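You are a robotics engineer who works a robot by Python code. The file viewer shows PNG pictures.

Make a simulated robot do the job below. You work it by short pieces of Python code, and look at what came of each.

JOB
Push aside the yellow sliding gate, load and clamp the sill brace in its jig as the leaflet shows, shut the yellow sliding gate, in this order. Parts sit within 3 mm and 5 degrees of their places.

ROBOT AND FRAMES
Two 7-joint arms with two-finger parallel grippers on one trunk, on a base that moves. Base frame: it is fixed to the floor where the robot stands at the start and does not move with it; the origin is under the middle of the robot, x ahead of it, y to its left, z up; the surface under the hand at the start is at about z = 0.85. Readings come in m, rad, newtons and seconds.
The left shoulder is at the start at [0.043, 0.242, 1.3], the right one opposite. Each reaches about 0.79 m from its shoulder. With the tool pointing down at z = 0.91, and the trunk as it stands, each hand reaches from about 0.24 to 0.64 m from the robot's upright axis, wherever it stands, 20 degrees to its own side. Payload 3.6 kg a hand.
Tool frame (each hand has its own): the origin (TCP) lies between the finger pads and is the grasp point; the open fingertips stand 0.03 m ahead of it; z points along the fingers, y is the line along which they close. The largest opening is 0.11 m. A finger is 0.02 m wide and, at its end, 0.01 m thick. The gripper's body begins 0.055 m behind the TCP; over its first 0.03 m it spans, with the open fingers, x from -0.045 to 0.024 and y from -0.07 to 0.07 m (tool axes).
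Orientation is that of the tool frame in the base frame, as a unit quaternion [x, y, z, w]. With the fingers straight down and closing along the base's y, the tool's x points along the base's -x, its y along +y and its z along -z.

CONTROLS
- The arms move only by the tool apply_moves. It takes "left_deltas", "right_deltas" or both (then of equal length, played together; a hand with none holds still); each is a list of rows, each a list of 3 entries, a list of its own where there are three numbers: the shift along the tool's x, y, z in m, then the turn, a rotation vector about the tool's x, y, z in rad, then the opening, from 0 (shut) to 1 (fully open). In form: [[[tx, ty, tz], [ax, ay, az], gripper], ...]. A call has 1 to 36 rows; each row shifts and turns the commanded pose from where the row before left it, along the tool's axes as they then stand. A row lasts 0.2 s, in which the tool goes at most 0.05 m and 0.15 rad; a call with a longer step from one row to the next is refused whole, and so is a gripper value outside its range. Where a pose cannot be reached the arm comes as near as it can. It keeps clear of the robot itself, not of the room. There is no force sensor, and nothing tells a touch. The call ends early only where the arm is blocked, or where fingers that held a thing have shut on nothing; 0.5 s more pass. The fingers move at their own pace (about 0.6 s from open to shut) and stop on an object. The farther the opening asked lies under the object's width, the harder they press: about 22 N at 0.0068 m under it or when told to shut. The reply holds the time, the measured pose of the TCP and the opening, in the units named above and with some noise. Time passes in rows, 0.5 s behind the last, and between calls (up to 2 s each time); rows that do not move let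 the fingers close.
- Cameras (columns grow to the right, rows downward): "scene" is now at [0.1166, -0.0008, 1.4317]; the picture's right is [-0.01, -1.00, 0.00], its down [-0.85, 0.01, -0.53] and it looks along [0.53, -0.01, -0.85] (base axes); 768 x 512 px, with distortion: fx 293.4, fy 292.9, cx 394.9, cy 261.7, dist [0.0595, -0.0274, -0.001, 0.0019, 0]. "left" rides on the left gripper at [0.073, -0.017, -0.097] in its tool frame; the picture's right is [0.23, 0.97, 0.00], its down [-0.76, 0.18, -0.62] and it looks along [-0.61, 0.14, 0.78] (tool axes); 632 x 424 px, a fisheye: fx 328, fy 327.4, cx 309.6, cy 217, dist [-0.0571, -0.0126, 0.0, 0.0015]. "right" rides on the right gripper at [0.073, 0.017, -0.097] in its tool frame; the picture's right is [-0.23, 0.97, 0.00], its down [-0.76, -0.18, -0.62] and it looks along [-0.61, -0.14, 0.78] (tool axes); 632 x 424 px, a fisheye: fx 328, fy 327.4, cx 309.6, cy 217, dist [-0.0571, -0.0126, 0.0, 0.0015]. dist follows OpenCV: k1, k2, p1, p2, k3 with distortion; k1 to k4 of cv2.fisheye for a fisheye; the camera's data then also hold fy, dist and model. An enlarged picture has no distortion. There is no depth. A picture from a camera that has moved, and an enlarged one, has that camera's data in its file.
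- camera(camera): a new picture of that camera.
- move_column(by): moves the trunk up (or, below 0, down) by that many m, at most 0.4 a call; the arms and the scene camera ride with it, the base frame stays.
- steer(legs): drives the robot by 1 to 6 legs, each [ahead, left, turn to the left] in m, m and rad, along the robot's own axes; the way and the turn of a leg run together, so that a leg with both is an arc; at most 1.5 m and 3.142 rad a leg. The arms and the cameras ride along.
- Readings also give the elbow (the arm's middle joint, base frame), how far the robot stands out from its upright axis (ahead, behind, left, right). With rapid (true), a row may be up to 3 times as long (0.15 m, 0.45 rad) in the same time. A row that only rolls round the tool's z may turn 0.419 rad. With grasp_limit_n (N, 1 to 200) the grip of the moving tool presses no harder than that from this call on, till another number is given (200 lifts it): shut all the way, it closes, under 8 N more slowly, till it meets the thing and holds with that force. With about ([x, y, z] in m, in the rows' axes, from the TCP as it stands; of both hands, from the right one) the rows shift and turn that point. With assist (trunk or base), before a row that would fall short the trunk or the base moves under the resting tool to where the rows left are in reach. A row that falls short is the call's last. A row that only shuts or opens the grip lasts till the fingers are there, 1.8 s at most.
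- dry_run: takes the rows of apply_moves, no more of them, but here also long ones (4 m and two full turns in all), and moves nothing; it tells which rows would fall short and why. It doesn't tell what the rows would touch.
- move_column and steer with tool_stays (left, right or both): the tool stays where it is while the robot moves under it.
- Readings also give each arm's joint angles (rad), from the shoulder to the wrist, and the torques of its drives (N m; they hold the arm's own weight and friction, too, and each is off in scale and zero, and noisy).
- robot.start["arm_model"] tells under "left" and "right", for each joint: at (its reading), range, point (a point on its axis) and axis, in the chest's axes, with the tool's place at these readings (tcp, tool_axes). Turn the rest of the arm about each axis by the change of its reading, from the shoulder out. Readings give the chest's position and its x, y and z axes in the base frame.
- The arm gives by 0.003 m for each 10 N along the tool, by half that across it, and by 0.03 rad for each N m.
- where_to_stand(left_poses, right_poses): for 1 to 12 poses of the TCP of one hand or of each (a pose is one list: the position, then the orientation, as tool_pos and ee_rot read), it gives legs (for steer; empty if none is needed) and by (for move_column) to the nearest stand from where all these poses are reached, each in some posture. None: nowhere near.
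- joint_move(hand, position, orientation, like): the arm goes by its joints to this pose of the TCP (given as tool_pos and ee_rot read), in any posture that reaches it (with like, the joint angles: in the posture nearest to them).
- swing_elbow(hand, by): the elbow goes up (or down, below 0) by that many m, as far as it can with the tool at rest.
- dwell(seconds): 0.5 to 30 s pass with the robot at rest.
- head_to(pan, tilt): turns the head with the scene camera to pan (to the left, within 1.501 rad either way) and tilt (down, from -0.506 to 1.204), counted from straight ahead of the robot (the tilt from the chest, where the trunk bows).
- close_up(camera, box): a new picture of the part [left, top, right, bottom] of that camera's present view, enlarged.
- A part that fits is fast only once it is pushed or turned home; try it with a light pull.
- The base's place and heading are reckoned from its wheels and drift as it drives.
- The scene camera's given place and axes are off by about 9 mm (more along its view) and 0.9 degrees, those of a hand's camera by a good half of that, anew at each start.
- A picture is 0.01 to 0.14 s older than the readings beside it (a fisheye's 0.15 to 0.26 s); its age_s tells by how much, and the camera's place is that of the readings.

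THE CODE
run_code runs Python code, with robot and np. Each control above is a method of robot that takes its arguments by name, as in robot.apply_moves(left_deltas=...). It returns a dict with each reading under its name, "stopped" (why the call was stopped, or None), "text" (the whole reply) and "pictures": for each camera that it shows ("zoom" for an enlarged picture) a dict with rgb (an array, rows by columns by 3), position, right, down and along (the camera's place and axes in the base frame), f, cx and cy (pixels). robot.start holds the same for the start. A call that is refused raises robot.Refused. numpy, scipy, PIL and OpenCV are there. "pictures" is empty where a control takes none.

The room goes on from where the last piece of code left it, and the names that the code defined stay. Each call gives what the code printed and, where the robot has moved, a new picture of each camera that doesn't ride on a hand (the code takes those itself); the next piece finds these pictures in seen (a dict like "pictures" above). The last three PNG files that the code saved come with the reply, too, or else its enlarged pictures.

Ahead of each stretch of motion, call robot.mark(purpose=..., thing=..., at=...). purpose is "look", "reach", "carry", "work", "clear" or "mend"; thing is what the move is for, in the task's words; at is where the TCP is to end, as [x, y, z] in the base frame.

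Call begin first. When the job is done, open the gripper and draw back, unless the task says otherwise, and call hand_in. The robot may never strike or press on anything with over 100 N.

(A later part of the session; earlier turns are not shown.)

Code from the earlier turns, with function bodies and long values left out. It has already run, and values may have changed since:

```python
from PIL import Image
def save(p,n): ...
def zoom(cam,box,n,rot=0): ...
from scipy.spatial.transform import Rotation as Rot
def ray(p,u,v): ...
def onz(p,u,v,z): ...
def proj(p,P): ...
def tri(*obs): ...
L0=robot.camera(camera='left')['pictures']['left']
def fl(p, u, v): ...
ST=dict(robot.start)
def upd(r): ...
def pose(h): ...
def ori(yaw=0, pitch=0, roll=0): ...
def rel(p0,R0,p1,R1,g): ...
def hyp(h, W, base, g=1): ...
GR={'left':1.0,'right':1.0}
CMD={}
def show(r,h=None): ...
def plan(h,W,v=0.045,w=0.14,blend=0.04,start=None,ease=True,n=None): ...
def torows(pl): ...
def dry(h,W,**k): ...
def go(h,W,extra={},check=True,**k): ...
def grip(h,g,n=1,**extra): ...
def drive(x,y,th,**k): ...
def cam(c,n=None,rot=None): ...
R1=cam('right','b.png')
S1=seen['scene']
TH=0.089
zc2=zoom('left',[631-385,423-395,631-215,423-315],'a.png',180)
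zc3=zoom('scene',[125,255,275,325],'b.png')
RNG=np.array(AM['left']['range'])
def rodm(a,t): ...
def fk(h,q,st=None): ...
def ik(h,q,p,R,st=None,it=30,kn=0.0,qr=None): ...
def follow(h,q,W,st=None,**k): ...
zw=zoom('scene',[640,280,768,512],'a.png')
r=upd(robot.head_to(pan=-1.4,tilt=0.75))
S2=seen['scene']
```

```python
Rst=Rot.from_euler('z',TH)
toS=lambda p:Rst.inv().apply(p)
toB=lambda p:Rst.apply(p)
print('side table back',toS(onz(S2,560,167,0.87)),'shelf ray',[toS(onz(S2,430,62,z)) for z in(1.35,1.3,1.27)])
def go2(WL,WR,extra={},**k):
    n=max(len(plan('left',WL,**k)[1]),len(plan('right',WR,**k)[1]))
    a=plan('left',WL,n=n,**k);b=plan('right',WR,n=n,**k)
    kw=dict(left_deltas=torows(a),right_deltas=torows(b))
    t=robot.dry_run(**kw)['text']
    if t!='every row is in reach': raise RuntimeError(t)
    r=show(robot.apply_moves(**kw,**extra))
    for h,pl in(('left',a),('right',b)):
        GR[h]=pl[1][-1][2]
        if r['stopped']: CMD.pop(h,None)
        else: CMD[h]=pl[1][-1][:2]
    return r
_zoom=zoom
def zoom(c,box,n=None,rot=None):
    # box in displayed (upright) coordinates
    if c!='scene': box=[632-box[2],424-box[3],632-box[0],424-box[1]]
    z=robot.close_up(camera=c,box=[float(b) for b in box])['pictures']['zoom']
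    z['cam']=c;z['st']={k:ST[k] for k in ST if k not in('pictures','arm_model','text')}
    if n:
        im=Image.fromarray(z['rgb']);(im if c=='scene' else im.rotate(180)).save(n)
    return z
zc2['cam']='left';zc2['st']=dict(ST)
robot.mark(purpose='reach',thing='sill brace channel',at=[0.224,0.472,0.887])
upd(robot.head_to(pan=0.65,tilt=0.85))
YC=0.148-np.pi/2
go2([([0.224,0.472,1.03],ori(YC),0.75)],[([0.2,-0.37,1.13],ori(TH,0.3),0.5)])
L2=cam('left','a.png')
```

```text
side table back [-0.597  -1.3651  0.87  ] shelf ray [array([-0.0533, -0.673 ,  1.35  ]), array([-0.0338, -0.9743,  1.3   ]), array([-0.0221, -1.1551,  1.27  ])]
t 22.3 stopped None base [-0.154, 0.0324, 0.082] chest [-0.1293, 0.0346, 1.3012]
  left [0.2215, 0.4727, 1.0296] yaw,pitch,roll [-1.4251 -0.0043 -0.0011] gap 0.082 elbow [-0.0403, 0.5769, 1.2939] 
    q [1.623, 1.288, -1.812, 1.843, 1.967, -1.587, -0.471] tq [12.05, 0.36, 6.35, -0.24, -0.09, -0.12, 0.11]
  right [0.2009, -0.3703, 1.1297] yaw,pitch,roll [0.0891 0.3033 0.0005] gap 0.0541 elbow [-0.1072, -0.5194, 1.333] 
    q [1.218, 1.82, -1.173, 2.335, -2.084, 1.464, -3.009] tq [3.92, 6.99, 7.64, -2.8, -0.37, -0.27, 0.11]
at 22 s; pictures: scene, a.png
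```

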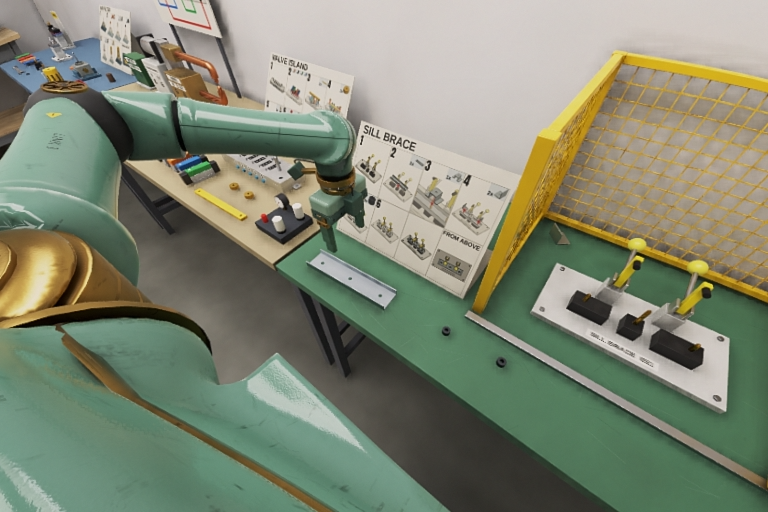

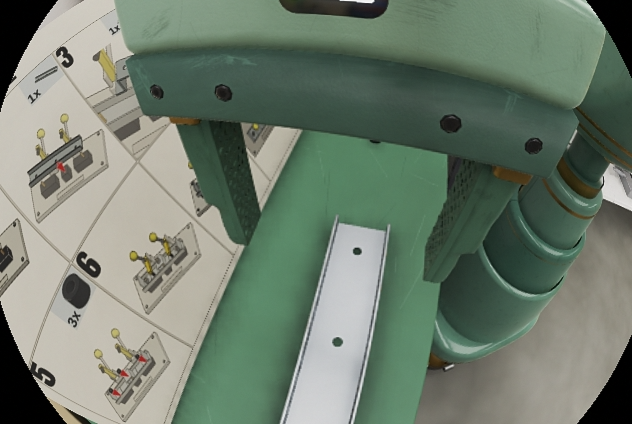

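```python
S3=seen['scene']
zA=zoom('left',[215,180,465,424],'a.png')
zB=zoom('scene',[285,180,420,320],'b.png')
zC=zoom('left',[400,60,632,400],'c.png')
p,R=pose('left')
for z in (zA,):
    print(R.inv().apply(z['position']-p),R.inv().apply(z['along']),R.inv().apply(z['right']))
p,R=np.array(zc2['st']['left_tool_pos']),Rot.from_quat(zc2['st']['left_ee_rot'])
z=zc2;print(R.inv().apply(z['position']-p),R.inv().apply(z['along']),R.inv().apply(z['right']))
p,R=np.array(robot.start['left_tool_pos']),Rot.from_quat(robot.start['left_ee_rot'])
z=L0;print(R.inv().apply(z['position']-p),R.inv().apply(z['along']),R.inv().apply(z['right']))
print(fk('left',ST['left_joint angles'])[1:3])
```

```text
[ 0.0731 -0.0152 -0.0988] [-0.6102  0.1391  0.7799] [0.2236 0.9747 0.0011]
[ 0.0734 -0.0169 -0.0979] [-0.6088  0.14    0.7808] [0.2264 0.974  0.0019]
[ 0.0727 -0.018  -0.0972] [-0.6073  0.1408  0.7819] [ 0.225   0.9744 -0.0008]
(array([0.2222, 0.4726, 1.0308]), array([[-0.1431,  0.9897, -0.0012],
       [ 0.9897,  0.1432,  0.0023],
       [ 0.0025, -0.0009, -1.    ]]))
at 22 s; pictures: a.png, b.png, c.png
```

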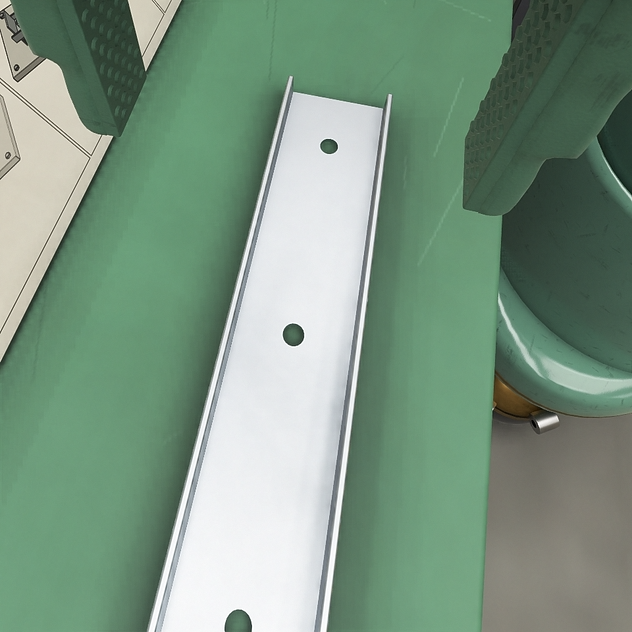

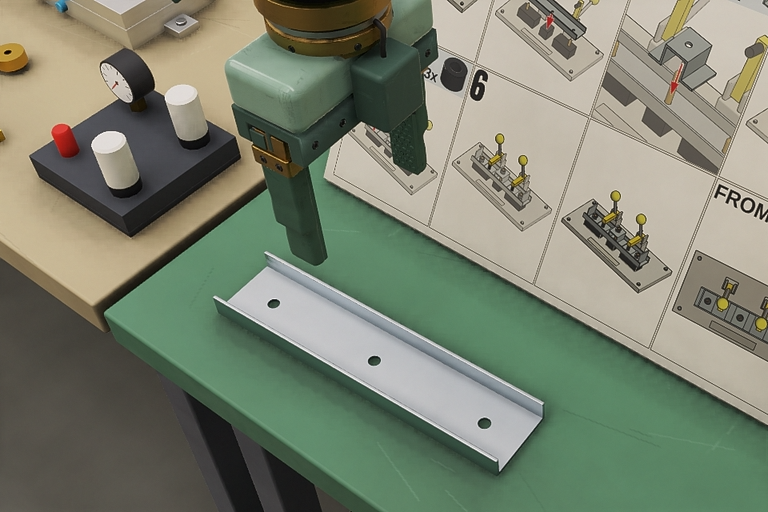

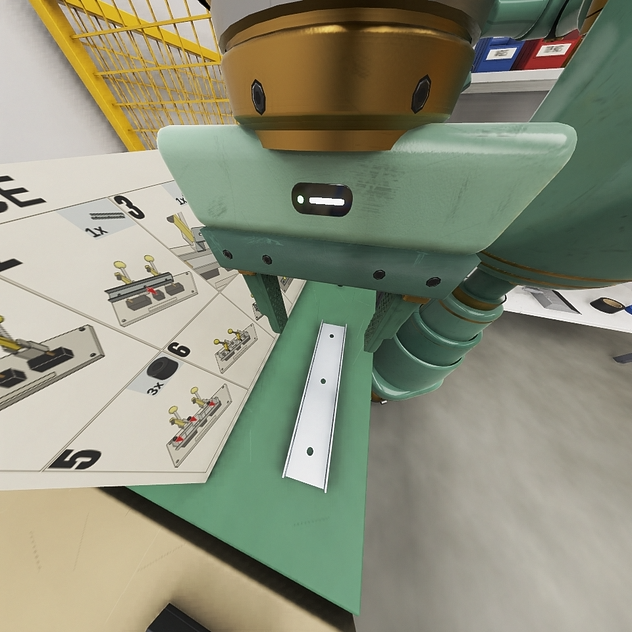

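```python
from scipy.optimize import least_squares
from scipy import ndimage as ndi
def disp(z): return z['rgb'] if z.get('cam','scene')=='scene' else np.ascontiguousarray(z['rgb'][::-1,::-1])
def hole(z,u,v,r=22):
    im=disp(z).astype(float).mean(2);u0,v0=max(int(u-r),0),max(int(v-r),0);s=im[v0:int(v+r),u0:int(u+r)]
    c=s[int(v)-v0,int(u)-u0];bg=np.median(s);m=np.abs(s-bg)>abs(c-bg)*0.5
    lab,_=ndi.label(m);m=ndi.binary_fill_holes(lab==lab[int(v)-v0,int(u)-u0]);yy,xx=np.nonzero(m)
    return (xx.mean()+u0,yy.mean()+v0)
CAL={'left':np.zeros(6),'scene':np.zeros(6),'right':np.zeros(6)}
def cor(z,c=None):
    c=CAL[z.get('cam','scene')] if c is None else c
    M=np.array([z['right'],z['down'],z['along']]).T;u,_,vt=np.linalg.svd(M);M=u@vt
    q=dict(z);q['position']=np.array(z['position'])+M@c[:3];M=M@Rot.from_rotvec(c[3:]).as_matrix()
    q['right'],q['down'],q['along']=M.T;return q
def P2(z,P,c=None):
    uv=proj(cor(z,c),P)
    if z.get('cam','scene')!='scene': h,w=z['rgb'].shape[:2];uv=np.array([w-1,h-1])-uv
    return uv
def O(z,u,v): return (cor(z),u,v) if z.get('cam','scene')=='scene' else fl(cor(z),u,v)
def Z(z,u,v,h): return onz(*O(z,u,v),h)
CT=[]
def addCT(z,st):
    p,R=np.array(st['left_tool_pos']),Rot.from_quat(st['left_ee_rot'])
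    M=Rot.from_matrix(np.array([z['right'],z['down'],z['along']]).T)
    CT.append((M.inv().apply(p-z['position']),M.inv()*R))
addCT(zA,zA['st']);addCT(zc2,zc2['st']);addCT(L0,robot.start)
def toolof(z):
    M=Rot.from_matrix(np.array([z['right'],z['down'],z['along']]).T)
    return z['position']+M.apply(np.mean([c[0] for c in CT],0)),M*Rot.concatenate([c[1] for c in CT]).mean()
print(toolof(zA)[0])
zF1=zoom('left',[200,180,290,270],'a.png');zF2=zoom('left',[390,210,480,300],'b.png')
pt,Rt=toolof(zA)
for z,s in((zF1,1),(zF2,-1)):
    print(P2(z,pt+Rt.apply([[0.01,s*0.041,0.03],[-0.01,s*0.041,0.03],[0.01,s*0.051,0.03],[0.01,s*0.041,0.0]])))
zA2=zoom('left',[280,380,350,424],'c.png')
```

```text
[0.2229 0.4727 1.0306]
[[236.8256 501.2128]
 [342.326  276.834 ]
 [104.7531 473.3641]
 [122.5688 241.9279]]
[[129.4418 502.0179]
 [143.1913 269.3127]
 [270.0223 531.6606]
 [238.7161 295.1798]]
at 22 s; pictures: a.png, b.png, c.png
```

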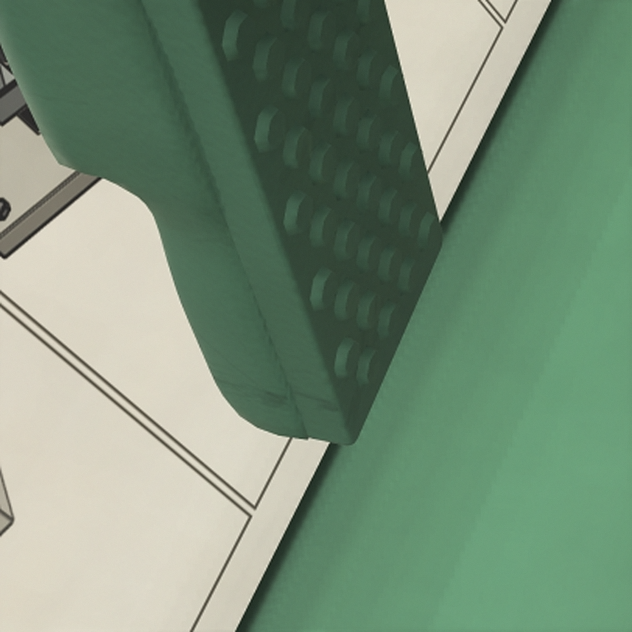

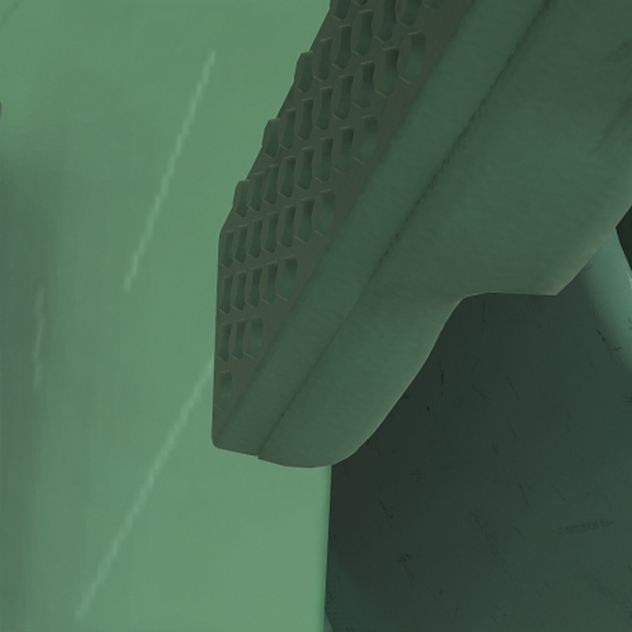

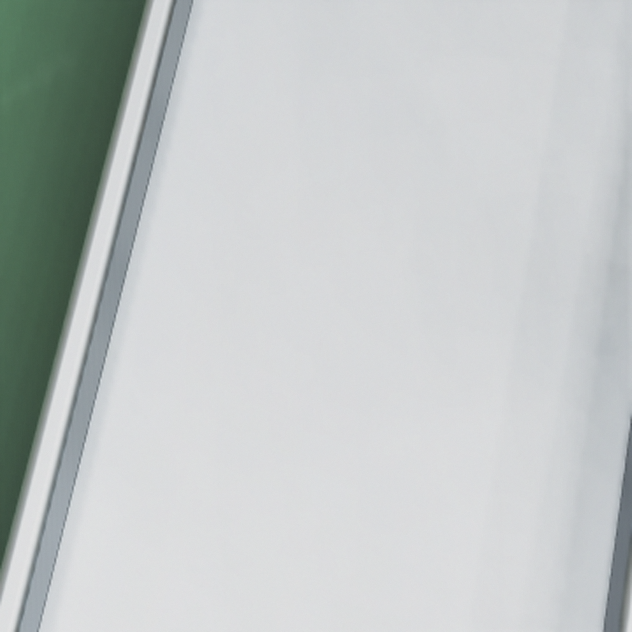

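```python
OBS=[]  # (pic,name,u,v)
TOBS=[] # (pic, tool pose, tool point, u,v)
def ob(z,**k):
    for n,uv in k.items(): OBS.append((z,n,uv[0],uv[1]))
ob(zc2,hL=hole(zc2,136,252),hM=hole(zc2,317,285),hR=hole(zc2,504,319),tBL=(93,183),tBR=(571,264.5),tFL=(55,292),tFR=(565,386))
ob(zc3,hL=hole(zc3,149,284),hM=hole(zc3,383,268),hR=hole(zc3,614,253),tBL=(74,215.5),tBR=(684,176.5),tFL=(25,334.5),tFR=(661,290.5))
ob(zA,hM=hole(zA,293,335),hR=hole(zA,329,146),tBR=(291,76.5),tFR=(390,94.5))
ob(zC,hL=hole(zC,310,451,10),tBL=(283,477),tFL=(326,493))
ob(zB,hL=hole(zB,274,303,13),hM=hole(zB,374,360,13),hR=hole(zB,484,423,13),tBL=(265.5,252.5),tBR=(544,403.5),tFL=(214.5,296.5),tFR=(497.5,459.5))
tp=toolof(zA)
for z,P,uv in((zF1,(0.01,0.041,0.03),(355,446)),(zF1,(-0.01,0.041,0.03),(441,243)),(zF2,(0.01,-0.041,0.03),(211,445)),(zF2,(-0.01,-0.041,0.03),(219,236)),(zB,(-0.01,-0.041,0.03),(327,259)),(zB,(-0.01,0.041,0.03),(413,175))):
    TOBS.append((z,tp,np.array(P),*uv))
def BA(verbose=True,sf=0.0006):
    names=sorted({o[1] for o in OBS});X0=[tri(*[O(z,u,v) for z,n,u,v in OBS if n==k])[0] for k in names]
    def res(x):
        c={'left':x[:6],'scene':x[6:12]};X=x[12:].reshape(-1,3);r=[]
        for z,n,u,v in OBS:
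            P=X[names.index(n)];d=np.linalg.norm(P-z['position']);sg=np.hypot(0.7,z['f']*(0.0002/d+0.0004))
            r+=list((P2(z,P,c[z.get('cam','scene')])[0]-[u,v])/sg)
        for z,(p,R),P,u,v in TOBS:
            P=p+R.apply(P);d=np.linalg.norm(P-z['position'])
            r+=list((P2(z,P,c[z.get('cam','scene')])[0]-[u,v])/np.hypot(1.5,z['f']*sf/d))
        return np.r_[r,x[:3]/0.005,x[3:6]/0.008,x[6:9]/0.008,x[9:12]/0.012]
    s=least_squares(res,np.r_[CAL['left'],CAL['scene'],np.ravel(X0)],x_scale=0.001)
    sd=np.sqrt(np.diag(np.linalg.inv(s.jac.T@s.jac)))
    CAL['left']=s.x[:6];CAL['scene']=s.x[6:12]
    X=dict(zip(names,s.x[12:].reshape(-1,3)))
    if verbose:
        print(CAL,'\nsd',sd[:12],'\nres',np.round(s.fun,1))
        for i,k in enumerate(names): print(k,X[k],sd[12+3*i:15+3*i])
    return X
X=BA()
print(np.linalg.norm(X['hL']-X['hM']),np.linalg.norm(X['hR']-X['hM']),np.arctan2(X['hR'][0]-X['hL'][0],X['hL'][1]-X['hR'][1]))
```

```text
{'left': array([ 0.0057, -0.0014, -0.0034,  0.0091,  0.0105,  0.    ]), 'scene': array([ 0.0091,  0.0029, -0.0087, -0.0017, -0.0098, -0.0032]), 'right': array([0., 0., 0., 0., 0., 0.])} 
sd [0.0005 0.0004 0.0009 0.0014 0.0022 0.0026 0.0028 0.0036 0.0015 0.0052 0.004  0.0018] 
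res [ 0.1 -0.1  0.1 -0.4  0.3 -0.1  0.  -0.4  0.8  0.3 -0.6  0.5 -0.3  0.6 -0.1  0.1  0.   0.1 -0.1  0.2  0.2  0.8 -0.4  0.4  0.1 -0.4 -0.1 -0.5  0.4  0.2  0.1
  0.2 -1.  -0.2 -0.7 -0.4  0.2  0.1  0.  -0.4 -0.8 -0.6  0.2 -0.   0.2 -0.1  0.1 -0.2 -0.5 -0.8 -0.7  0.2 -0.4  0.1 -0.3  0.6 -0.2  1.   1.  -0.7  0.2  1.1
  0.3 -0.9  0.8 -1.5  2.3  0.4  1.1 -0.3 -0.7  1.1  1.3  0.   1.1  0.4 -1.1 -0.1 -0.8 -0.3]
hL [0.2006 0.572  0.8561] [0.0006 0.0008 0.002 ]
hM [0.2151 0.4793 0.8543] [0.0004 0.0004 0.0012]
hR [0.2295 0.386  0.853 ] [0.0004 0.0004 0.0009]
tBL [0.2215 0.6033 0.8721] [0.0007 0.001  0.0023]
tBR [0.2604 0.3606 0.8664] [0.0005 0.0005 0.0009]
tFL [0.1699 0.5965 0.8706] [0.0006 0.001  0.002 ]
tFR [0.2081 0.3528 0.8667] [0.0005 0.0004 0.0009]
0.09391832506939045 0.0943680854931747 0.15403262642051097
at 22 s; pictures: none, as the robot has not moved
```

```python
def cam(c,n=None):
    p=robot.camera(camera=c)['pictures'][c];p['cam']=c;p['st']={k:ST[k] for k in ST if k not in('pictures','arm_model','text')}
    if n: Image.fromarray(disp(p)).save(n)
    return p
L2['cam']='left'
def inTool(z,u,v,zt):
    p,R=toolof(z);o,d=ray(*O(z,u,v));o=R.inv().apply(o-p);d=R.inv().apply(d);return o+d*(zt-o[2])/d[2]
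print(inTool(L2,370,141,0.031),inTool(L2,318,423,0.031))
YC=0.152-np.pi/2
go('left',[([0.2155,0.4765,0.93],ori(YC),0.7)])
zA3=zoom('left',[215,130,465,380],'a.png');addCT(zA3,ST)
zA4=zoom('left',[160,330,470,424],'b.png')
zB3=zoom('scene',[295,215,405,315],'c.png')
```

```text
[-0.0785 -0.0046  0.031 ] [ 0.0802 -0.0102  0.031 ]
t 23.6 stopped None base [-0.154, 0.0324, 0.082] chest [-0.1293, 0.0345, 1.3014]
  left [0.2153, 0.4769, 0.9305] yaw,pitch,roll [-1.4179 -0.      0.    ] gap 0.076 elbow [-0.0219, 0.5692, 1.2628] 
    q [1.429, 1.213, -1.899, 1.719, 1.754, -1.258, -0.586] tq [12.42, 2.46, 5.72, 0.27, -0.18, -0.05, 0.13]
  err [-0.0002  0.0004  0.0005] [-0.     -0.      0.0009]
at 24 s; pictures: scene, a.png, b.png, c.png
```

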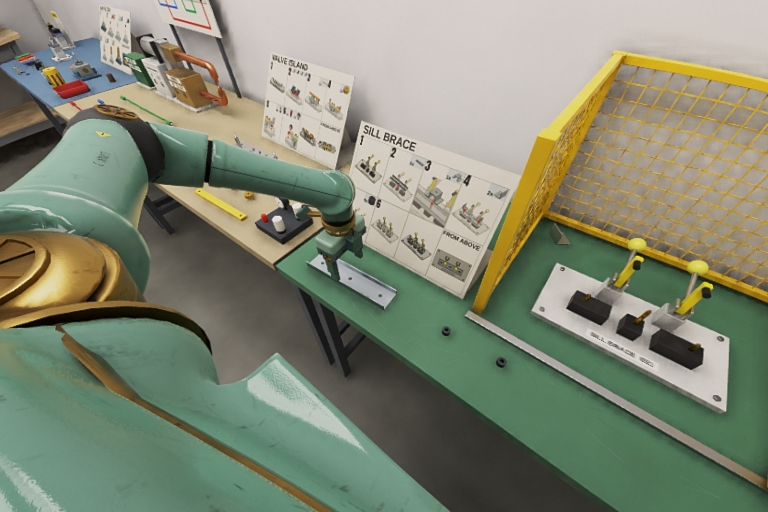

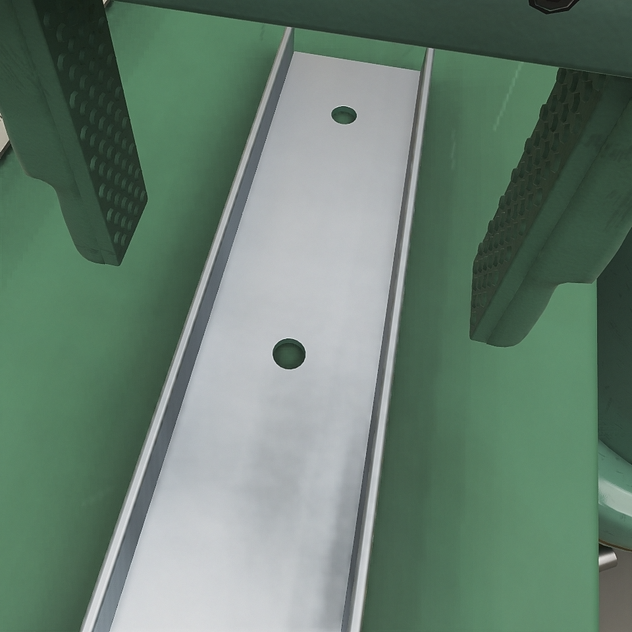

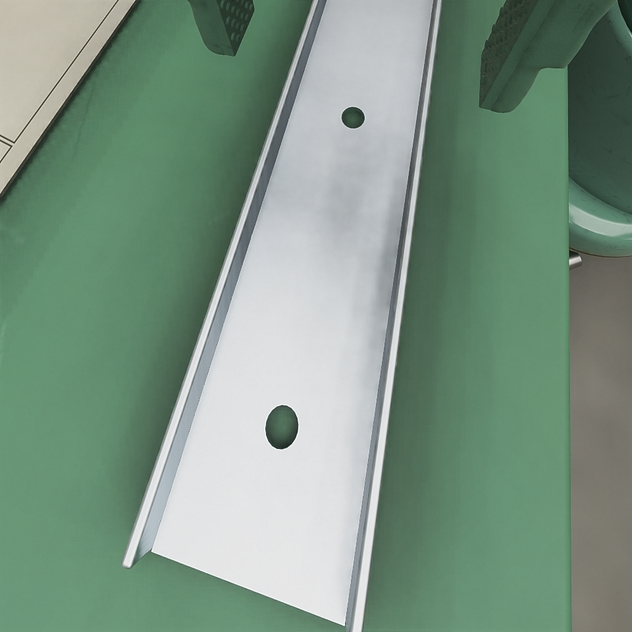

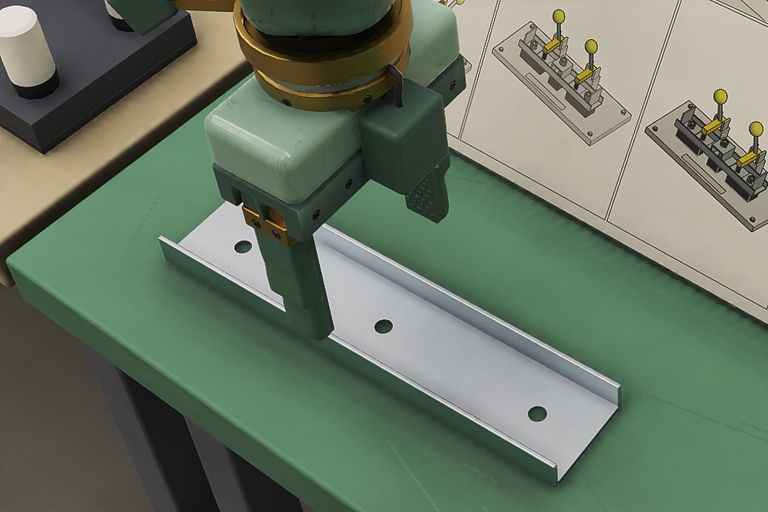

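```python
ob(zA3,hM=hole(zA3,289,354,26),hR=hole(zA3,344,116))
ob(zA4,hL=hole(zA4,282,427,34),tBL=(127,567))
ob(zB3,hL=hole(zB3,243,247,14),hM=hole(zB3,383,326,15),hR=hole(zB3,537,414,15),tBR=(621,386),tFL=(160,237),tFR=(556,465))
tp=toolof(zA3)
for z,P,uv in((zA3,(0.01,0.038,0.03),(120,266)),(zA3,(-0.01,0.038,0.03),(148,198)),(zA3,(0.01,-0.038,0.03),(470,339)),(zA3,(-0.01,-0.038,0.03),(473,265)),(zB3,(-0.01,-0.038,0.03),(334,329)),(zB3,(-0.01,0.038,0.03),(437,223))):
    TOBS.append((z,tp,np.array(P),*uv))
X=BA()
print(np.linalg.norm(X['hL']-X['hM']),np.linalg.norm(X['hR']-X['hM']),np.arctan2(X['hR'][0]-X['hL'][0],X['hL'][1]-X['hR'][1]),tp[0])
print('hole dia',np.linalg.norm(Z(zA3,272.5,352,0.853)-Z(zA3,305.5,355,0.853)))
```

```text
{'left': array([ 0.0058, -0.0012, -0.0038,  0.0092,  0.0091,  0.0006]), 'scene': array([ 0.0087,  0.0027, -0.008 , -0.0029, -0.0088, -0.0025]), 'right': array([0., 0., 0., 0., 0., 0.])} 
sd [0.0004 0.0003 0.0007 0.001  0.0017 0.0021 0.0025 0.0032 0.0012 0.0044 0.0035 0.0016] 
res [ 0.9 -0.2  0.1 -0.4 -0.  -0.3  0.1 -0.2  1.   0.5 -0.5  0.4 -0.2  0.9  0.2 -0.2  0.1  0.2  0.2  0.2  0.   1.1 -0.3 -0.  -0.1 -0.1 -0.2 -0.6 -0.8  0.4 -1.1
  1.  -1.4 -0.3 -1.2 -0.6 -0.2 -0.9 -0.2 -1.  -1.5 -1.4  0.5 -0.2  0.1 -0.1  0.2 -0.1 -0.7 -0.8 -0.5  0.1 -0.6  0.1 -0.2  0.5  0.9 -0.2  1.2 -0.6  0.7  1.
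 -0.2  0.   0.5 -0.4  0.1 -0.1  0.2 -0.  -0.8  0.4 -0.4  0.1 -0.5  0.3 -0.1  1.3  1.  -0.4 -0.1  1.3  0.  -0.7  0.4 -2.   1.9 -0.3  0.   0.3  0.7 -0.5 -0.5
  0.2 -0.  -2.2  1.3  0.   0.3  1.3  1.2 -0.2 -0.8  1.1  1.1  0.1  1.1  0.3 -1.  -0.2 -0.7 -0.2]
hL [0.2012 0.5717 0.855 ] [0.0004 0.0005 0.0013]
hM [0.2155 0.4791 0.853 ] [0.0003 0.0003 0.0007]
hR [0.2298 0.3857 0.8518] [0.0003 0.0003 0.0006]
tBL [0.222  0.6036 0.8705] [0.0006 0.0008 0.0018]
tBR [0.2604 0.36   0.866 ] [0.0004 0.0004 0.0007]
tFL [0.1704 0.5969 0.869 ] [0.0005 0.0008 0.0015]
tFR [0.2081 0.3523 0.8664] [0.0004 0.0003 0.0007]
0.09368547888477735 0.09451951726384099 0.15258867047621888 [0.2152 0.4782 0.9299]
hole dia 0.009143812775106301
at 24 s; pictures: none, as the robot has not moved
```

```python
def BA2(flat=(),verbose=True,sf=0.0004,fs=0.0001,store=False):
    names=sorted({o[1] for o in OBS});X0=[tri(*[O(z,u,v) for z,n,u,v in OBS if n==k])[0] for k in names]
    def res(x):
        c={'left':x[:6],'scene':x[6:12]};g=x[12:18];X=x[18:].reshape(-1,3);r=[]
        def pj(z,P):
            k=z.get('cam','scene');z=dict(z);z['f']=z['f']*(1+g[4 if k=='left' else 5]);return P2(z,P,c[k])[0]
        for z,n,u,v in OBS:
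            P=X[names.index(n)];d=np.linalg.norm(P-z['position']);sg=np.hypot(0.7,z['f']*(0.0002/d+0.0004))
            r+=list((pj(z,P)-[u,v])/sg)
        for z,(p,R),P,u,v in TOBS:
            P=p+R.apply(P+[np.sign(P[0])*g[0]+g[3],np.sign(P[1])*g[1],g[2]]);d=np.linalg.norm(P-z['position'])
            r+=list((pj(z,P)-[u,v])/np.hypot(2,z['f']*sf/d))
        for a,b in flat: r.append((X[names.index(a)][2]-X[names.index(b)][2])/0.0003)
        return np.r_[r,x[:3]/0.005,x[3:6]/0.008,x[6:9]/0.008,x[9:12]/0.012,g/[0.001,0.001,0.002,0.0003,fs,fs]]
    s=least_squares(res,np.r_[CAL['left'],CAL['scene'],np.zeros(6),np.ravel(X0)],x_scale=0.001)
    sd=np.sqrt(np.diag(np.linalg.inv(s.jac.T@s.jac)))
    if store: CAL['left']=s.x[:6];CAL['scene']=s.x[6:12]
    X=dict(zip(names,s.x[18:].reshape(-1,3)))
    print('cost',2*s.cost,len(s.fun),s.x[:18],'\nsd',sd[:18])
    if verbose:
        print(np.round(s.fun,1))
        for i,k in enumerate(names): print(k,X[k],sd[18+3*i:21+3*i])
    return X
FL=(('hL','hM'),('hM','hR'),('tBL','tFL'),('tBR','tFR'))
BA2();BA2(FL);BA2(FL,fs=0.01)
```

```text
cost 43.04103841557339 118 [ 0.0057 -0.0019 -0.0043  0.0079  0.0096  0.0015  0.0077  0.0031 -0.0081 -0.0025 -0.008  -0.0031 -0.0007  0.0004  0.0007  0.0002 -0.     -0.    ] 
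sd [0.0003 0.0012 0.0017 0.0013 0.0017 0.0021 0.0026 0.0035 0.0019 0.0046 0.0037 0.0018 0.0002 0.0003 0.0018 0.0003 0.0001 0.0001]
[ 0.8 -0.2  0.  -0.4 -0.  -0.4 -0.1 -0.2  0.9  0.4 -0.5  0.4 -0.2  0.8  0.1 -0.2  0.1  0.1  0.2  0.1 -0.   1.  -0.2 -0.1 -0.2 -0.1 -0.1 -0.6 -0.5  0.5 -0.9
  1.1 -1.1 -0.2 -1.  -0.5 -0.1 -0.7 -0.2 -0.8 -1.5 -1.3  0.5 -0.1  0.2 -0.1  0.3 -0.2 -0.6 -0.7 -0.4  0.  -0.6  0.1 -0.2  0.4  0.8 -0.2  1.2 -0.5  0.6  0.9
 -0.2 -0.1  0.5 -0.3  0.2 -0.1  0.2 -0.1 -0.8  0.4 -0.3  0.1 -0.5  0.2 -0.2  0.4  0.2  0.8  0.2  0.2  0.2  0.4  0.1 -1.5  1.8 -0.3 -0.  -0.6 -0.1  0.4 -0.3
 -0.9  0.1 -1.5  0.8  0.3  0.4  1.   1.1 -0.4 -0.9  1.   1.2  0.2  1.   0.4 -1.  -0.2 -0.7 -0.3 -0.7  0.4  0.4  0.8 -0.  -0. ]
hL [0.201  0.5723 0.8544] [0.0004 0.0007 0.0022]
hM [0.2153 0.4796 0.8527] [0.0003 0.0004 0.0019]
hR [0.2296 0.3861 0.8516] [0.0003 0.0004 0.0019]
tBL [0.222  0.6044 0.8697] [0.0006 0.001  0.0025]
tBR [0.2602 0.3603 0.8659] [0.0004 0.0004 0.0019]
tFL [0.1702 0.5975 0.8684] [0.0005 0.0009 0.0023]
tFR [0.2078 0.3527 0.8663] [0.0004 0.0004 0.0019]
cost 47.96911473746207 122 [ 0.0059 -0.0019 -0.0052  0.0073  0.0084  0.003   0.0053  0.0005 -0.0083 -0.0061 -0.0049 -0.0046 -0.0006  0.0006  0.0007  0.0003 -0.     -0.    ] 
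sd [0.0003 0.0012 0.0017 0.0013 0.0016 0.002  0.0024 0.0032 0.0019 0.0041 0.0034 0.0016 0.0002 0.0003 0.0018 0.0003 0.0001 0.0001]
[ 0.8  0.1  0.2 -0.2  0.  -0.4 -0.4 -0.4  0.9  0.4 -0.3  0.5 -0.3  0.6  0.5  0.1  0.1 -0.1 -0.1 -0.2  0.3  1.1 -0.4 -0.4 -0.5 -0.1 -0.  -0.4 -0.5  0.3 -0.7
  0.7 -0.9 -0.4 -1.2 -0.4 -0.4 -0.6 -0.7 -0.4 -1.8 -1.8  0.5  0.2  0.3 -0.1  0.2 -0.3 -0.6 -0.5 -0.5  0.  -0.7 -0.  -0.2  0.6  0.9  0.2  1.4 -0.7  0.2  1.
 -0.  -0.2  0.5  0.   0.3 -0.2  0.1 -0.3 -0.8  0.4 -0.5 -0.  -0.5  0.4 -0.1  0.5  0.2  1.   0.3  0.   0.2  0.2  0.3 -1.3  2.2 -0.4  0.  -0.5 -0.1  0.5 -0.2
 -1.1  0.1 -1.6  0.8  0.3  0.6  0.6  0.4  0.5  0.1 -0.2  1.2 -0.4 -1.   0.9  1.1  0.4  0.7  0.1 -1.  -0.5 -0.4 -0.4 -0.6  0.6  0.3  1.  -0.  -0. ]
hL [0.2014 0.5732 0.8522] [0.0004 0.0005 0.0019]
hM [0.2154 0.4796 0.8521] [0.0003 0.0004 0.0019]
hR [0.2294 0.3859 0.8519] [0.0003 0.0004 0.0018]
tBL [0.2227 0.6059 0.8669] [0.0005 0.0007 0.0021]
tBR [0.26   0.3602 0.8663] [0.0004 0.0004 0.0019]
tFL [0.1705 0.5983 0.8668] [0.0005 0.0007 0.0021]
tFR [0.2076 0.3526 0.8663] [0.0004 0.0004 0.0019]
cost 46.794252042645546 122 [ 0.006  -0.002  -0.0053  0.0057  0.0081  0.0028  0.006   0.0007 -0.0058 -0.0056 -0.0058 -0.0046 -0.0006  0.0007  0.0005  0.0003 -0.0034 -0.0043] 
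sd [0.0003 0.0012 0.0017 0.0021 0.0016 0.002  0.0025 0.0033 0.0044 0.0043 0.0035 0.0016 0.0002 0.0003 0.0018 0.0003 0.0037 0.0064]
[ 0.9  0.1  0.1 -0.3 -0.1 -0.4 -0.1 -0.3  0.7  0.5 -0.1  0.5 -0.4  0.6  0.4  0.1  0.1 -0.1  0.1 -0.2  0.4  1.1 -0.3 -0.5 -0.7 -0.   0.  -0.5 -0.6  0.2 -0.7
  0.6 -0.8 -0.4 -1.3 -0.5 -0.4 -0.6 -0.7 -0.4 -1.8 -1.8  0.5  0.1  0.2 -0.2  0.2 -0.3 -0.5 -0.5 -0.4 -0.  -0.7 -0.  -0.2  0.6  0.9  0.1  1.4 -0.5  0.2  1.
 -0.1 -0.   0.5  0.   0.2 -0.2  0.1 -0.2 -0.8  0.3 -0.4 -0.  -0.5  0.5 -0.1  0.5  0.3  1.   0.3  0.   0.1  0.2  0.1 -1.2  2.1 -0.4  0.  -0.5 -0.1  0.5 -0.2
 -1.1  0.1 -1.6  0.7  0.4  0.6  0.7  0.4  0.3  0.2 -0.2  1.2 -0.4 -1.1  0.7  1.   0.4  0.8  0.1 -0.7 -0.5 -0.5 -0.4 -0.6  0.7  0.3  1.  -0.3 -0.4]
hL [0.2013 0.5733 0.8525] [0.0004 0.0005 0.0019]
hM [0.2153 0.4796 0.8524] [0.0003 0.0004 0.0019]
hR [0.2293 0.3858 0.8523] [0.0003 0.0004 0.0019]
tBL [0.2227 0.606  0.8672] [0.0005 0.0007 0.0021]
tBR [0.2599 0.36   0.8667] [0.0004 0.0004 0.0019]
tFL [0.1704 0.5984 0.8672] [0.0005 0.0007 0.0021]
tFR [0.2075 0.3524 0.8668] [0.0004 0.0004 0.0019]
at 24 s; pictures: none, as the robot has not moved
```

```python
X=BA2(FL,verbose=False,store=True)
YC=0.149-np.pi/2
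go('left',[([0.2156,0.4785,0.8848],ori(YC),0.64)],v=0.025)
grip('left',0)
zG=zoom('left',[160,330,470,424],'a.png');addCT(zG,ST)
zG2=zoom('left',[240,170,440,370],'b.png')
print(toolof(zG)[0])
```

```text
cost 47.96911473746207 122 [ 0.0059 -0.0019 -0.0052  0.0073  0.0084  0.003   0.0053  0.0005 -0.0083 -0.0061 -0.0049 -0.0046 -0.0006  0.0006  0.0007  0.0003 -0.     -0.    ] 
sd [0.0003 0.0012 0.0017 0.0013 0.0016 0.002  0.0024 0.0032 0.0019 0.0041 0.0034 0.0016 0.0002 0.0003 0.0018 0.0003 0.0001 0.0001]
t 24.6 stopped None base [-0.154, 0.0324, 0.082] chest [-0.1293, 0.0346, 1.3013]
  left [0.2158, 0.4782, 0.8861] yaw,pitch,roll [-1.4179 -0.0002 -0.0028] gap 0.0705 elbow [-0.0052, 0.5583, 1.2416] 
    q [1.325, 1.141, -1.904, 1.613, 1.695, -1.134, -0.637] tq [12.49, 3.48, 5.34, 0.23, -0.15, -0.05, 0.14]
  err [ 0.0002 -0.0003  0.0013] [-0.0002  0.0028  0.0039]
t 25.6 stopped None base [-0.154, 0.0324, 0.082] chest [-0.1292, 0.0348, 1.3013]
  left [0.2157, 0.478, 0.886] yaw,pitch,roll [-1.4251 -0.      0.    ] gap 0.0559 elbow [-0.0046, 0.561, 1.2443] 
    q [1.323, 1.143, -1.902, 1.614, 1.693, -1.134, -0.641] tq [13.52, 2.98, 5.88, -0.28, -0.03, -0.09, -0.05]
[0.2155 0.4781 0.885 ]
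at 26 s; pictures: scene, a.png, b.png
```

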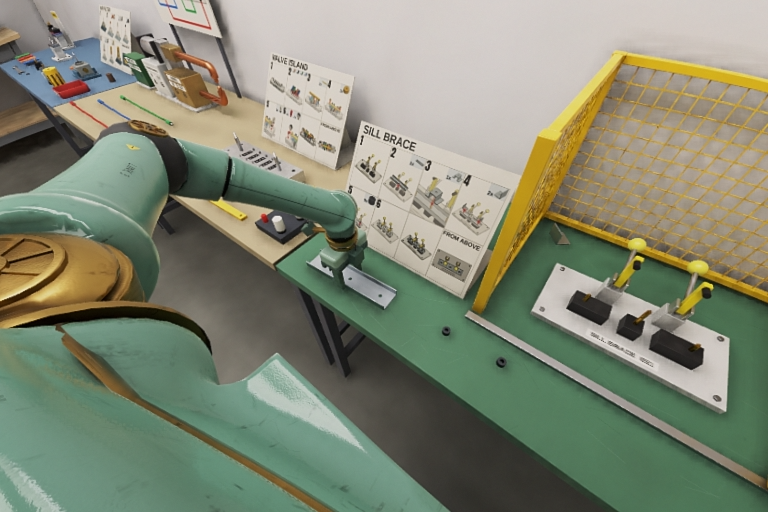

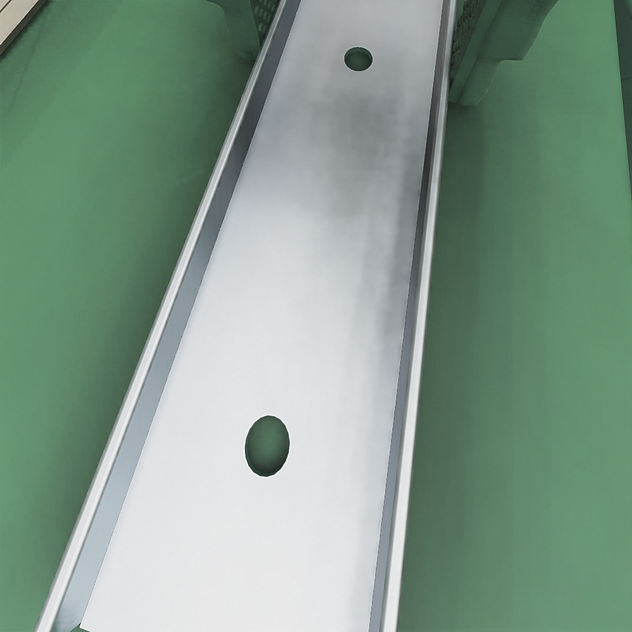

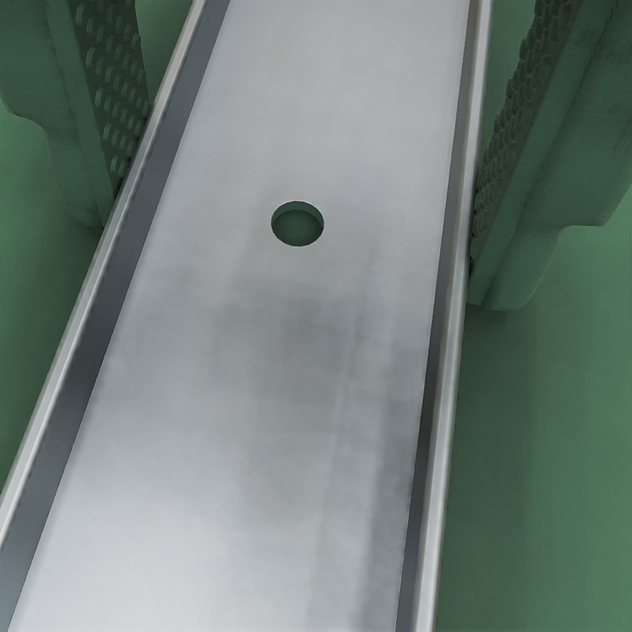

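```python
print(inTool(zG2,*hole(zG2,298,224,40),0.033),inTool(zG,*hole(zG,267,446,45),0.033))
BOX={'lwall':([0.36,0.14,0.85],[0.79,0.175,1.27]),'rwall':([0.36,-0.41,0.85],[0.79,-0.37,1.27]),'back':([0.765,-0.41,0.85],[0.79,0.175,1.27]),
 'gate':([0.33,-0.93,0.85],[0.365,-0.35,1.27]),'handle':([0.28,-0.38,0.98],[0.34,-0.355,1.16]),'table':([0.175,-1,0.8],[0.8,3,0.85]),'side':([-2,-1.4,0.8],[-0.02,-0.485,0.875]),'shelf':([-2,-1.4,1.2],[-0.02,-0.98,1.5])}
def dbox(P,b):
    return np.linalg.norm(np.maximum(np.maximum(np.array(b[0])-P,P-np.array(b[1])),0),axis=-1)
def dleaf(P):
    a=np.array([0.37,0.85]);b=np.array([0.53,1.115]);Q=P[:,[0,2]];t=np.clip((Q-a)@(b-a)/((b-a)@(b-a)),0,1)
    return np.hypot(np.linalg.norm(Q-a-t[:,None]*(b-a),axis=1),np.maximum(np.maximum(0.195-P[:,1],P[:,1]-0.625),0))
def spheres(h,q,st=None):
    P,t,R,_=fk(h,q,st);S=[]
    for s in np.linspace(0,1,8): S.append((P[1]+s*(P[3]-P[1]),0.065-0.012*s,'upper'))
    for s in np.linspace(0,1,9): S.append((P[3]+s*(P[5]-P[3]),0.053-0.008*s,'fore'))
    for zz in(0.16,0.125): S.append((t-R[:,2]*zz,0.043,'wrist'))
    for y in(-0.048,0,0.048):
        for zz in(0.075,0.1): S.append((t+R@[0,y,-zz],0.028,'body'))
    S.append((t+R@[0.08,-0.019 if h=='left' else 0.019,-0.108],0.025,'cam'))
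    return S
def clear(h,q,st=None):
    S=spheres(h,q,st);C=toS(np.array([s[0] for s in S]));r=np.array([s[1] for s in S]);best=(9,)
    for n in list(BOX)+['leaf']:
        d=(dleaf(C) if n=='leaf' else dbox(C,BOX[n]))-r;i=d.argmin()
        if d[i]<best[0]: best=(round(float(d[i]),3),S[i][2],n)
    return best
def stand(s,l,th,dz=0):
    bx,by,bt=ST['robot x, y, heading'];Rb=Rot.from_euler('z',th-bt);b=toB([s,l,0])
    return {'chest axes':Rb.apply(np.array(ST['chest axes'])),'chest position':Rb.apply(np.array(ST['chest position'])-[bx,by,0])+b+[0,0,dz]}
def swivels(h,q0,p,R,st,step=0.25):
    q,e=ik(h,q0,p,R,st,it=80)
    if e>1e-3: return []
    out=[q]
    for sg in(1,-1):
        qq=q.copy();prev=None
        for i in range(30):
            P,t,Rt,A=fk(h,qq,st);n=np.linalg.svd(np.vstack([np.cross(A,t-P).T,A.T]))[2][-1]
            n=n*(np.sign(n[2])*sg if prev is None else np.sign(n@prev));prev=n;q2=qq+step*n
            if (q2<RNG[:,0]).any() or (q2>RNG[:,1]).any(): break
            qq,e=ik(h,q2,p,R,st)
            if e>1e-3: break
            out.append(qq) if sg>0 else out.insert(0,qq)
    return out
q0=ST['left_joint angles']
for stn in((-0.08,-0.15,TH-0.6),(-0.05,-0.15,TH-0.4)):
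  st=stand(*stn);print(stn)
  for P in([0.505,-0.11,0.92],[0.505,-0.015,0.93]):
    print(P)
    for q in swivels('left',q0,toB(P),ori(TH-np.pi/2),st,0.4): print('  ',np.round(q,2),toS(fk('left',q,st)[0][3]),clear('left',q,st))
  print('right',clear('right',ST['right_joint angles'],st))
```

```text
[ 0.0009 -0.0001  0.033 ] [ 0.0951 -0.0003  0.033 ]
(-0.08, -0.15, -0.511)
[0.505, -0.11, 0.92]
   [ 1.77  0.83 -2.46  1.54  1.98 -0.93 -0.12] [0.403  0.0743 1.3085] (0.023, 'upper', 'lwall')
   [ 1.61  0.92 -2.18  1.54  1.88 -1.1  -0.05] [0.3974 0.0987 1.2792] (-0.011, 'upper', 'lwall')
   [ 1.42  0.98 -1.89  1.54  1.81 -1.26 -0.01] [0.3893 0.1153 1.25  ] (-0.028, 'upper', 'lwall')
   [ 1.22  1.   -1.59  1.54  1.75 -1.42  0.02] [0.3795 0.1258 1.2214] (-0.039, 'upper', 'lwall')
   [ 1.01  0.98 -1.29  1.54  1.7  -1.57  0.04] [0.3677 0.1312 1.1922] (-0.044, 'upper', 'lwall')
   [ 0.82  0.93 -0.99  1.54  1.65 -1.73  0.06] [0.3532 0.1311 1.1607] (-0.042, 'upper', 'lwall')
   [ 0.65  0.83 -0.71  1.54  1.59 -1.91  0.07] [0.3348 0.1235 1.1264] (-0.023, 'upper', 'lwall')
   [ 0.53  0.69 -0.43  1.54  1.52 -2.11  0.07] [0.3121 0.1049 1.0905] (0.006, 'upper', 'lwall')
   [ 0.46  0.52 -0.18  1.54  1.42 -2.33  0.04] [0.2864 0.0724 1.0579] (0.047, 'upper', 'lwall')
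   [ 0.44  0.32  0.04  1.54  1.28 -2.5  -0.04] [0.2618 0.0282 1.0358] (0.094, 'fore', 'lwall')
   [ 0.47  0.14  0.24  1.54  1.07 -2.56 -0.19] [ 0.2434 -0.0173  1.0281] (0.117, 'body', 'table')
   [ 0.51 -0.    0.4   1.54  0.83 -2.54 -0.39] [ 0.2315 -0.0579  1.031 ] (0.117, 'body', 'table')
   [ 0.58 -0.12  0.56  1.54  0.57 -2.45 -0.6 ] [ 0.2244 -0.0933  1.0408] (0.117, 'body', 'table')
   [ 0.65 -0.22  0.71  1.54  0.32 -2.34 -0.81] [ 0.2211 -0.125   1.0558] (0.117, 'body', 'table')
   [ 0.74 -0.31  0.87  1.54  0.08 -2.21 -1.01] [ 0.2209 -0.1536  1.0756] (0.117, 'body', 'table')
   [ 0.85 -0.38  1.05  1.54 -0.15 -2.06 -1.19] [ 0.224  -0.1787  1.1   ] (0.117, 'body', 'table')
[0.505, -0.015, 0.93]
   [ 1.85  1.12 -2.49  1.65  1.89 -0.99 -0.24] [0.3756 0.1608 1.3101] (-0.036, 'fore', 'lwall')
   [ 1.65  1.19 -2.19  1.65  1.83 -1.13 -0.19] [0.3664 0.1779 1.2855] (-0.052, 'fore', 'lwall')
   [ 1.43  1.23 -1.89  1.65  1.79 -1.24 -0.16] [0.3582 0.1884 1.2644] (-0.052, 'fore', 'lwall')
   [ 1.19  1.25 -1.59  1.65  1.76 -1.35 -0.14] [0.3503 0.1953 1.245 ] (-0.052, 'fore', 'lwall')
   [ 0.95  1.24 -1.29  1.65  1.74 -1.45 -0.13] [0.3421 0.1998 1.2254] (-0.052, 'fore', 'lwall')
   [ 0.72  1.2  -0.99  1.65  1.71 -1.56 -0.11] [0.3325 0.2021 1.203 ] (-0.051, 'fore', 'lwall')
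   [ 0.52  1.13 -0.69  1.65  1.68 -1.7  -0.09] [0.3201 0.2008 1.1749] (-0.051, 'fore', 'lwall')
   [ 0.36  1.01 -0.41  1.65  1.64 -1.89 -0.08] [0.3037 0.192  1.1393] (-0.045, 'fore', 'lwall')
   [ 0.28  0.84 -0.17  1.65  1.59 -2.12 -0.07] [0.2837 0.1703 1.0985] (-0.025, 'fore', 'lwall')
   [ 0.26  0.63  0.05  1.65  1.52 -2.37 -0.07] [0.2633 0.1325 1.0601] (0.006, 'fore', 'lwall')
   [ 0.3   0.42  0.25  1.65  1.42 -2.6  -0.12] [0.2462 0.0804 1.0324] (0.046, 'fore', 'lwall')
   [ 0.37  0.24  0.42  1.65  1.26 -2.72 -0.24] [0.2364 0.0284 1.0213] (0.05, 'cam', 'lwall')
   [ 0.44  0.1   0.57  1.65  1.02 -2.71 -0.43] [ 0.2326 -0.0155  1.0222] (0.05, 'cam', 'lwall')
   [ 0.52 -0.01  0.69  1.65  0.77 -2.62 -0.65] [ 0.2325 -0.052   1.0298] (0.05, 'cam', 'lwall')
   [ 0.6  -0.1   0.82  1.65  0.51 -2.51 -0.88] [ 0.2349 -0.0839  1.0422] (0.05, 'cam', 'lwall')
   [ 0.7  -0.17  0.95  1.65  0.26 -2.37 -1.09] [ 0.2396 -0.1132  1.0593] (0.05, 'cam', 'lwall')
   [ 0.81 -0.24  1.1   1.65  0.02 -2.22 -1.3 ] [ 0.2467 -0.1397  1.0812] (0.05, 'cam', 'lwall')
   [ 0.93 -0.29  1.26  1.65 -0.21 -2.06 -1.49] [ 0.2563 -0.1625  1.108 ] (0.05, 'cam', 'lwall')
   [ 1.07 -0.32  1.44  1.65 -0.43 -1.89 -1.66] [ 0.2683 -0.1805  1.1393] (0.05, 'cam', 'lwall')
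   [ 1.22 -0.32  1.63  1.65 -0.64 -1.71 -1.82] [ 0.2827 -0.1921  1.1746] (0.05, 'cam', 'lwall')
   [ 1.37 -0.3   1.82  1.65 -0.84 -1.51 -1.95] [ 0.299  -0.196   1.2127] (0.05, 'cam', 'lwall')
   [ 1.52 -0.25  2.02  1.65 -1.04 -1.31 -2.07] [ 0.3168 -0.1908  1.2522] (0.05, 'cam', 'lwall')
   [ 1.66 -0.16  2.21  1.65 -1.25 -1.1  -2.16] [ 0.3352 -0.1756  1.2909] (0.05, 'cam', 'lwall')
   [ 1.78 -0.05  2.39  1.65 -1.47 -0.89 -2.21] [ 0.3529 -0.1503  1.3258] (0.05, 'cam', 'lwall')
   [ 1.88  0.07  2.55  1.65 -1.73 -0.69 -2.2 ] [ 0.3681 -0.1179  1.3534] (0.05, 'cam', 'lwall')
right (0.24, 'body', 'shelf')
(-0.05, -0.15, -0.31100000000000005)
[0.505, -0.11, 0.92]
   [ 1.73  0.53 -2.41  1.44  2.05 -0.94 -0.14] [0.3984 0.0761 1.3043] (0.02, 'upper', 'lwall')
   [ 1.59  0.63 -2.15  1.44  1.92 -1.13 -0.05] [0.3943 0.1023 1.2726] (-0.015, 'upper', 'lwall')
   [ 1.43  0.69 -1.87  1.44  1.82 -1.32  0.01] [0.3859 0.1205 1.2382] (-0.033, 'upper', 'lwall')
   [ 1.24  0.72 -1.58  1.44  1.74 -1.51  0.04] [0.3739 0.1307 1.2029] (-0.044, 'upper', 'lwall')
   [ 1.06  0.7  -1.29  1.44  1.67 -1.69  0.07] [0.3586 0.133  1.1673] (-0.046, 'upper', 'lwall')
   [ 0.89  0.64 -1.01  1.44  1.59 -1.88  0.08] [0.3398 0.1267 1.1314] (-0.029, 'upper', 'lwall')
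   [ 0.74  0.53 -0.73  1.44  1.51 -2.08  0.07] [0.3174 0.11   1.0965] (-0.001, 'upper', 'lwall')
   [ 0.63  0.38 -0.46  1.44  1.39 -2.28  0.04] [0.2922 0.0812 1.066 ] (0.037, 'upper', 'lwall')
   [ 0.56  0.21 -0.22  1.44  1.23 -2.43 -0.04] [0.2673 0.0419 1.0452] (0.081, 'fore', 'lwall')
   [ 0.55  0.04 -0.01  1.44  1.02 -2.49 -0.19] [ 0.2473 -0.0001  1.0375] (0.117, 'body', 'table')
   [ 0.56 -0.11  0.17  1.44  0.77 -2.47 -0.37] [ 0.2333 -0.0387  1.0403] (0.117, 'body', 'table')
   [ 0.59 -0.24  0.34  1.44  0.52 -2.39 -0.58] [ 0.2243 -0.0729  1.0501] (0.117, 'body', 'table')
   [ 0.65 -0.35  0.51  1.44  0.27 -2.28 -0.77] [ 0.2191 -0.1036  1.0653] (0.117, 'body', 'table')
[0.505, -0.015, 0.93]
   [ 1.79  0.8  -2.44  1.59  1.95 -0.95 -0.23] [0.3809 0.1595 1.3147] (-0.031, 'fore', 'lwall')
   [ 1.63  0.9  -2.17  1.59  1.86 -1.13 -0.16] [0.3714 0.1829 1.2836] (-0.052, 'fore', 'lwall')
   [ 1.44  0.96 -1.88  1.59  1.8  -1.3  -0.12] [0.3607 0.1978 1.2527] (-0.052, 'fore', 'lwall')
   [ 1.24  0.98 -1.59  1.59  1.75 -1.46 -0.09] [0.3491 0.2062 1.2226] (-0.051, 'fore', 'lwall')
   [ 1.03  0.96 -1.29  1.59  1.71 -1.62 -0.06] [0.3363 0.209  1.1919] (-0.051, 'fore', 'lwall')
   [ 0.83  0.91 -1.    1.59  1.66 -1.78 -0.05] [0.3217 0.2055 1.1592] (-0.051, 'fore', 'lwall')
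   [ 0.66  0.81 -0.71  1.59  1.61 -1.97 -0.03] [0.3045 0.1937 1.1238] (-0.046, 'fore', 'lwall')
   [ 0.53  0.67 -0.45  1.59  1.55 -2.19 -0.03] [0.2848 0.17   1.0873] (-0.025, 'fore', 'lwall')
   [ 0.46  0.49 -0.2   1.59  1.47 -2.41 -0.05] [0.2645 0.1321 1.0547] (0.006, 'fore', 'lwall')
   [ 0.44  0.28  0.02  1.59  1.34 -2.6  -0.12] [0.2468 0.0825 1.0329] (0.044, 'fore', 'lwall')
   [ 0.46  0.11  0.2   1.59  1.15 -2.67 -0.26] [0.2358 0.0348 1.026 ] (0.05, 'cam', 'lwall')
   [ 0.5  -0.03  0.36  1.59  0.9  -2.64 -0.46] [ 0.2303 -0.0062  1.0291] (0.05, 'cam', 'lwall')
   [ 0.55 -0.15  0.5   1.59  0.65 -2.55 -0.68] [ 0.2285 -0.0411  1.0385] (0.05, 'cam', 'lwall')
   [ 0.62 -0.25  0.64  1.59  0.39 -2.43 -0.9 ] [ 0.2294 -0.0722  1.0526] (0.05, 'cam', 'lwall')
   [ 0.7  -0.34  0.79  1.59  0.15 -2.29 -1.1 ] [ 0.2327 -0.1003  1.0713] (0.05, 'cam', 'lwall')
right (0.227, 'body', 'gate')
at 26 s; pictures: none, as the robot has not moved
```

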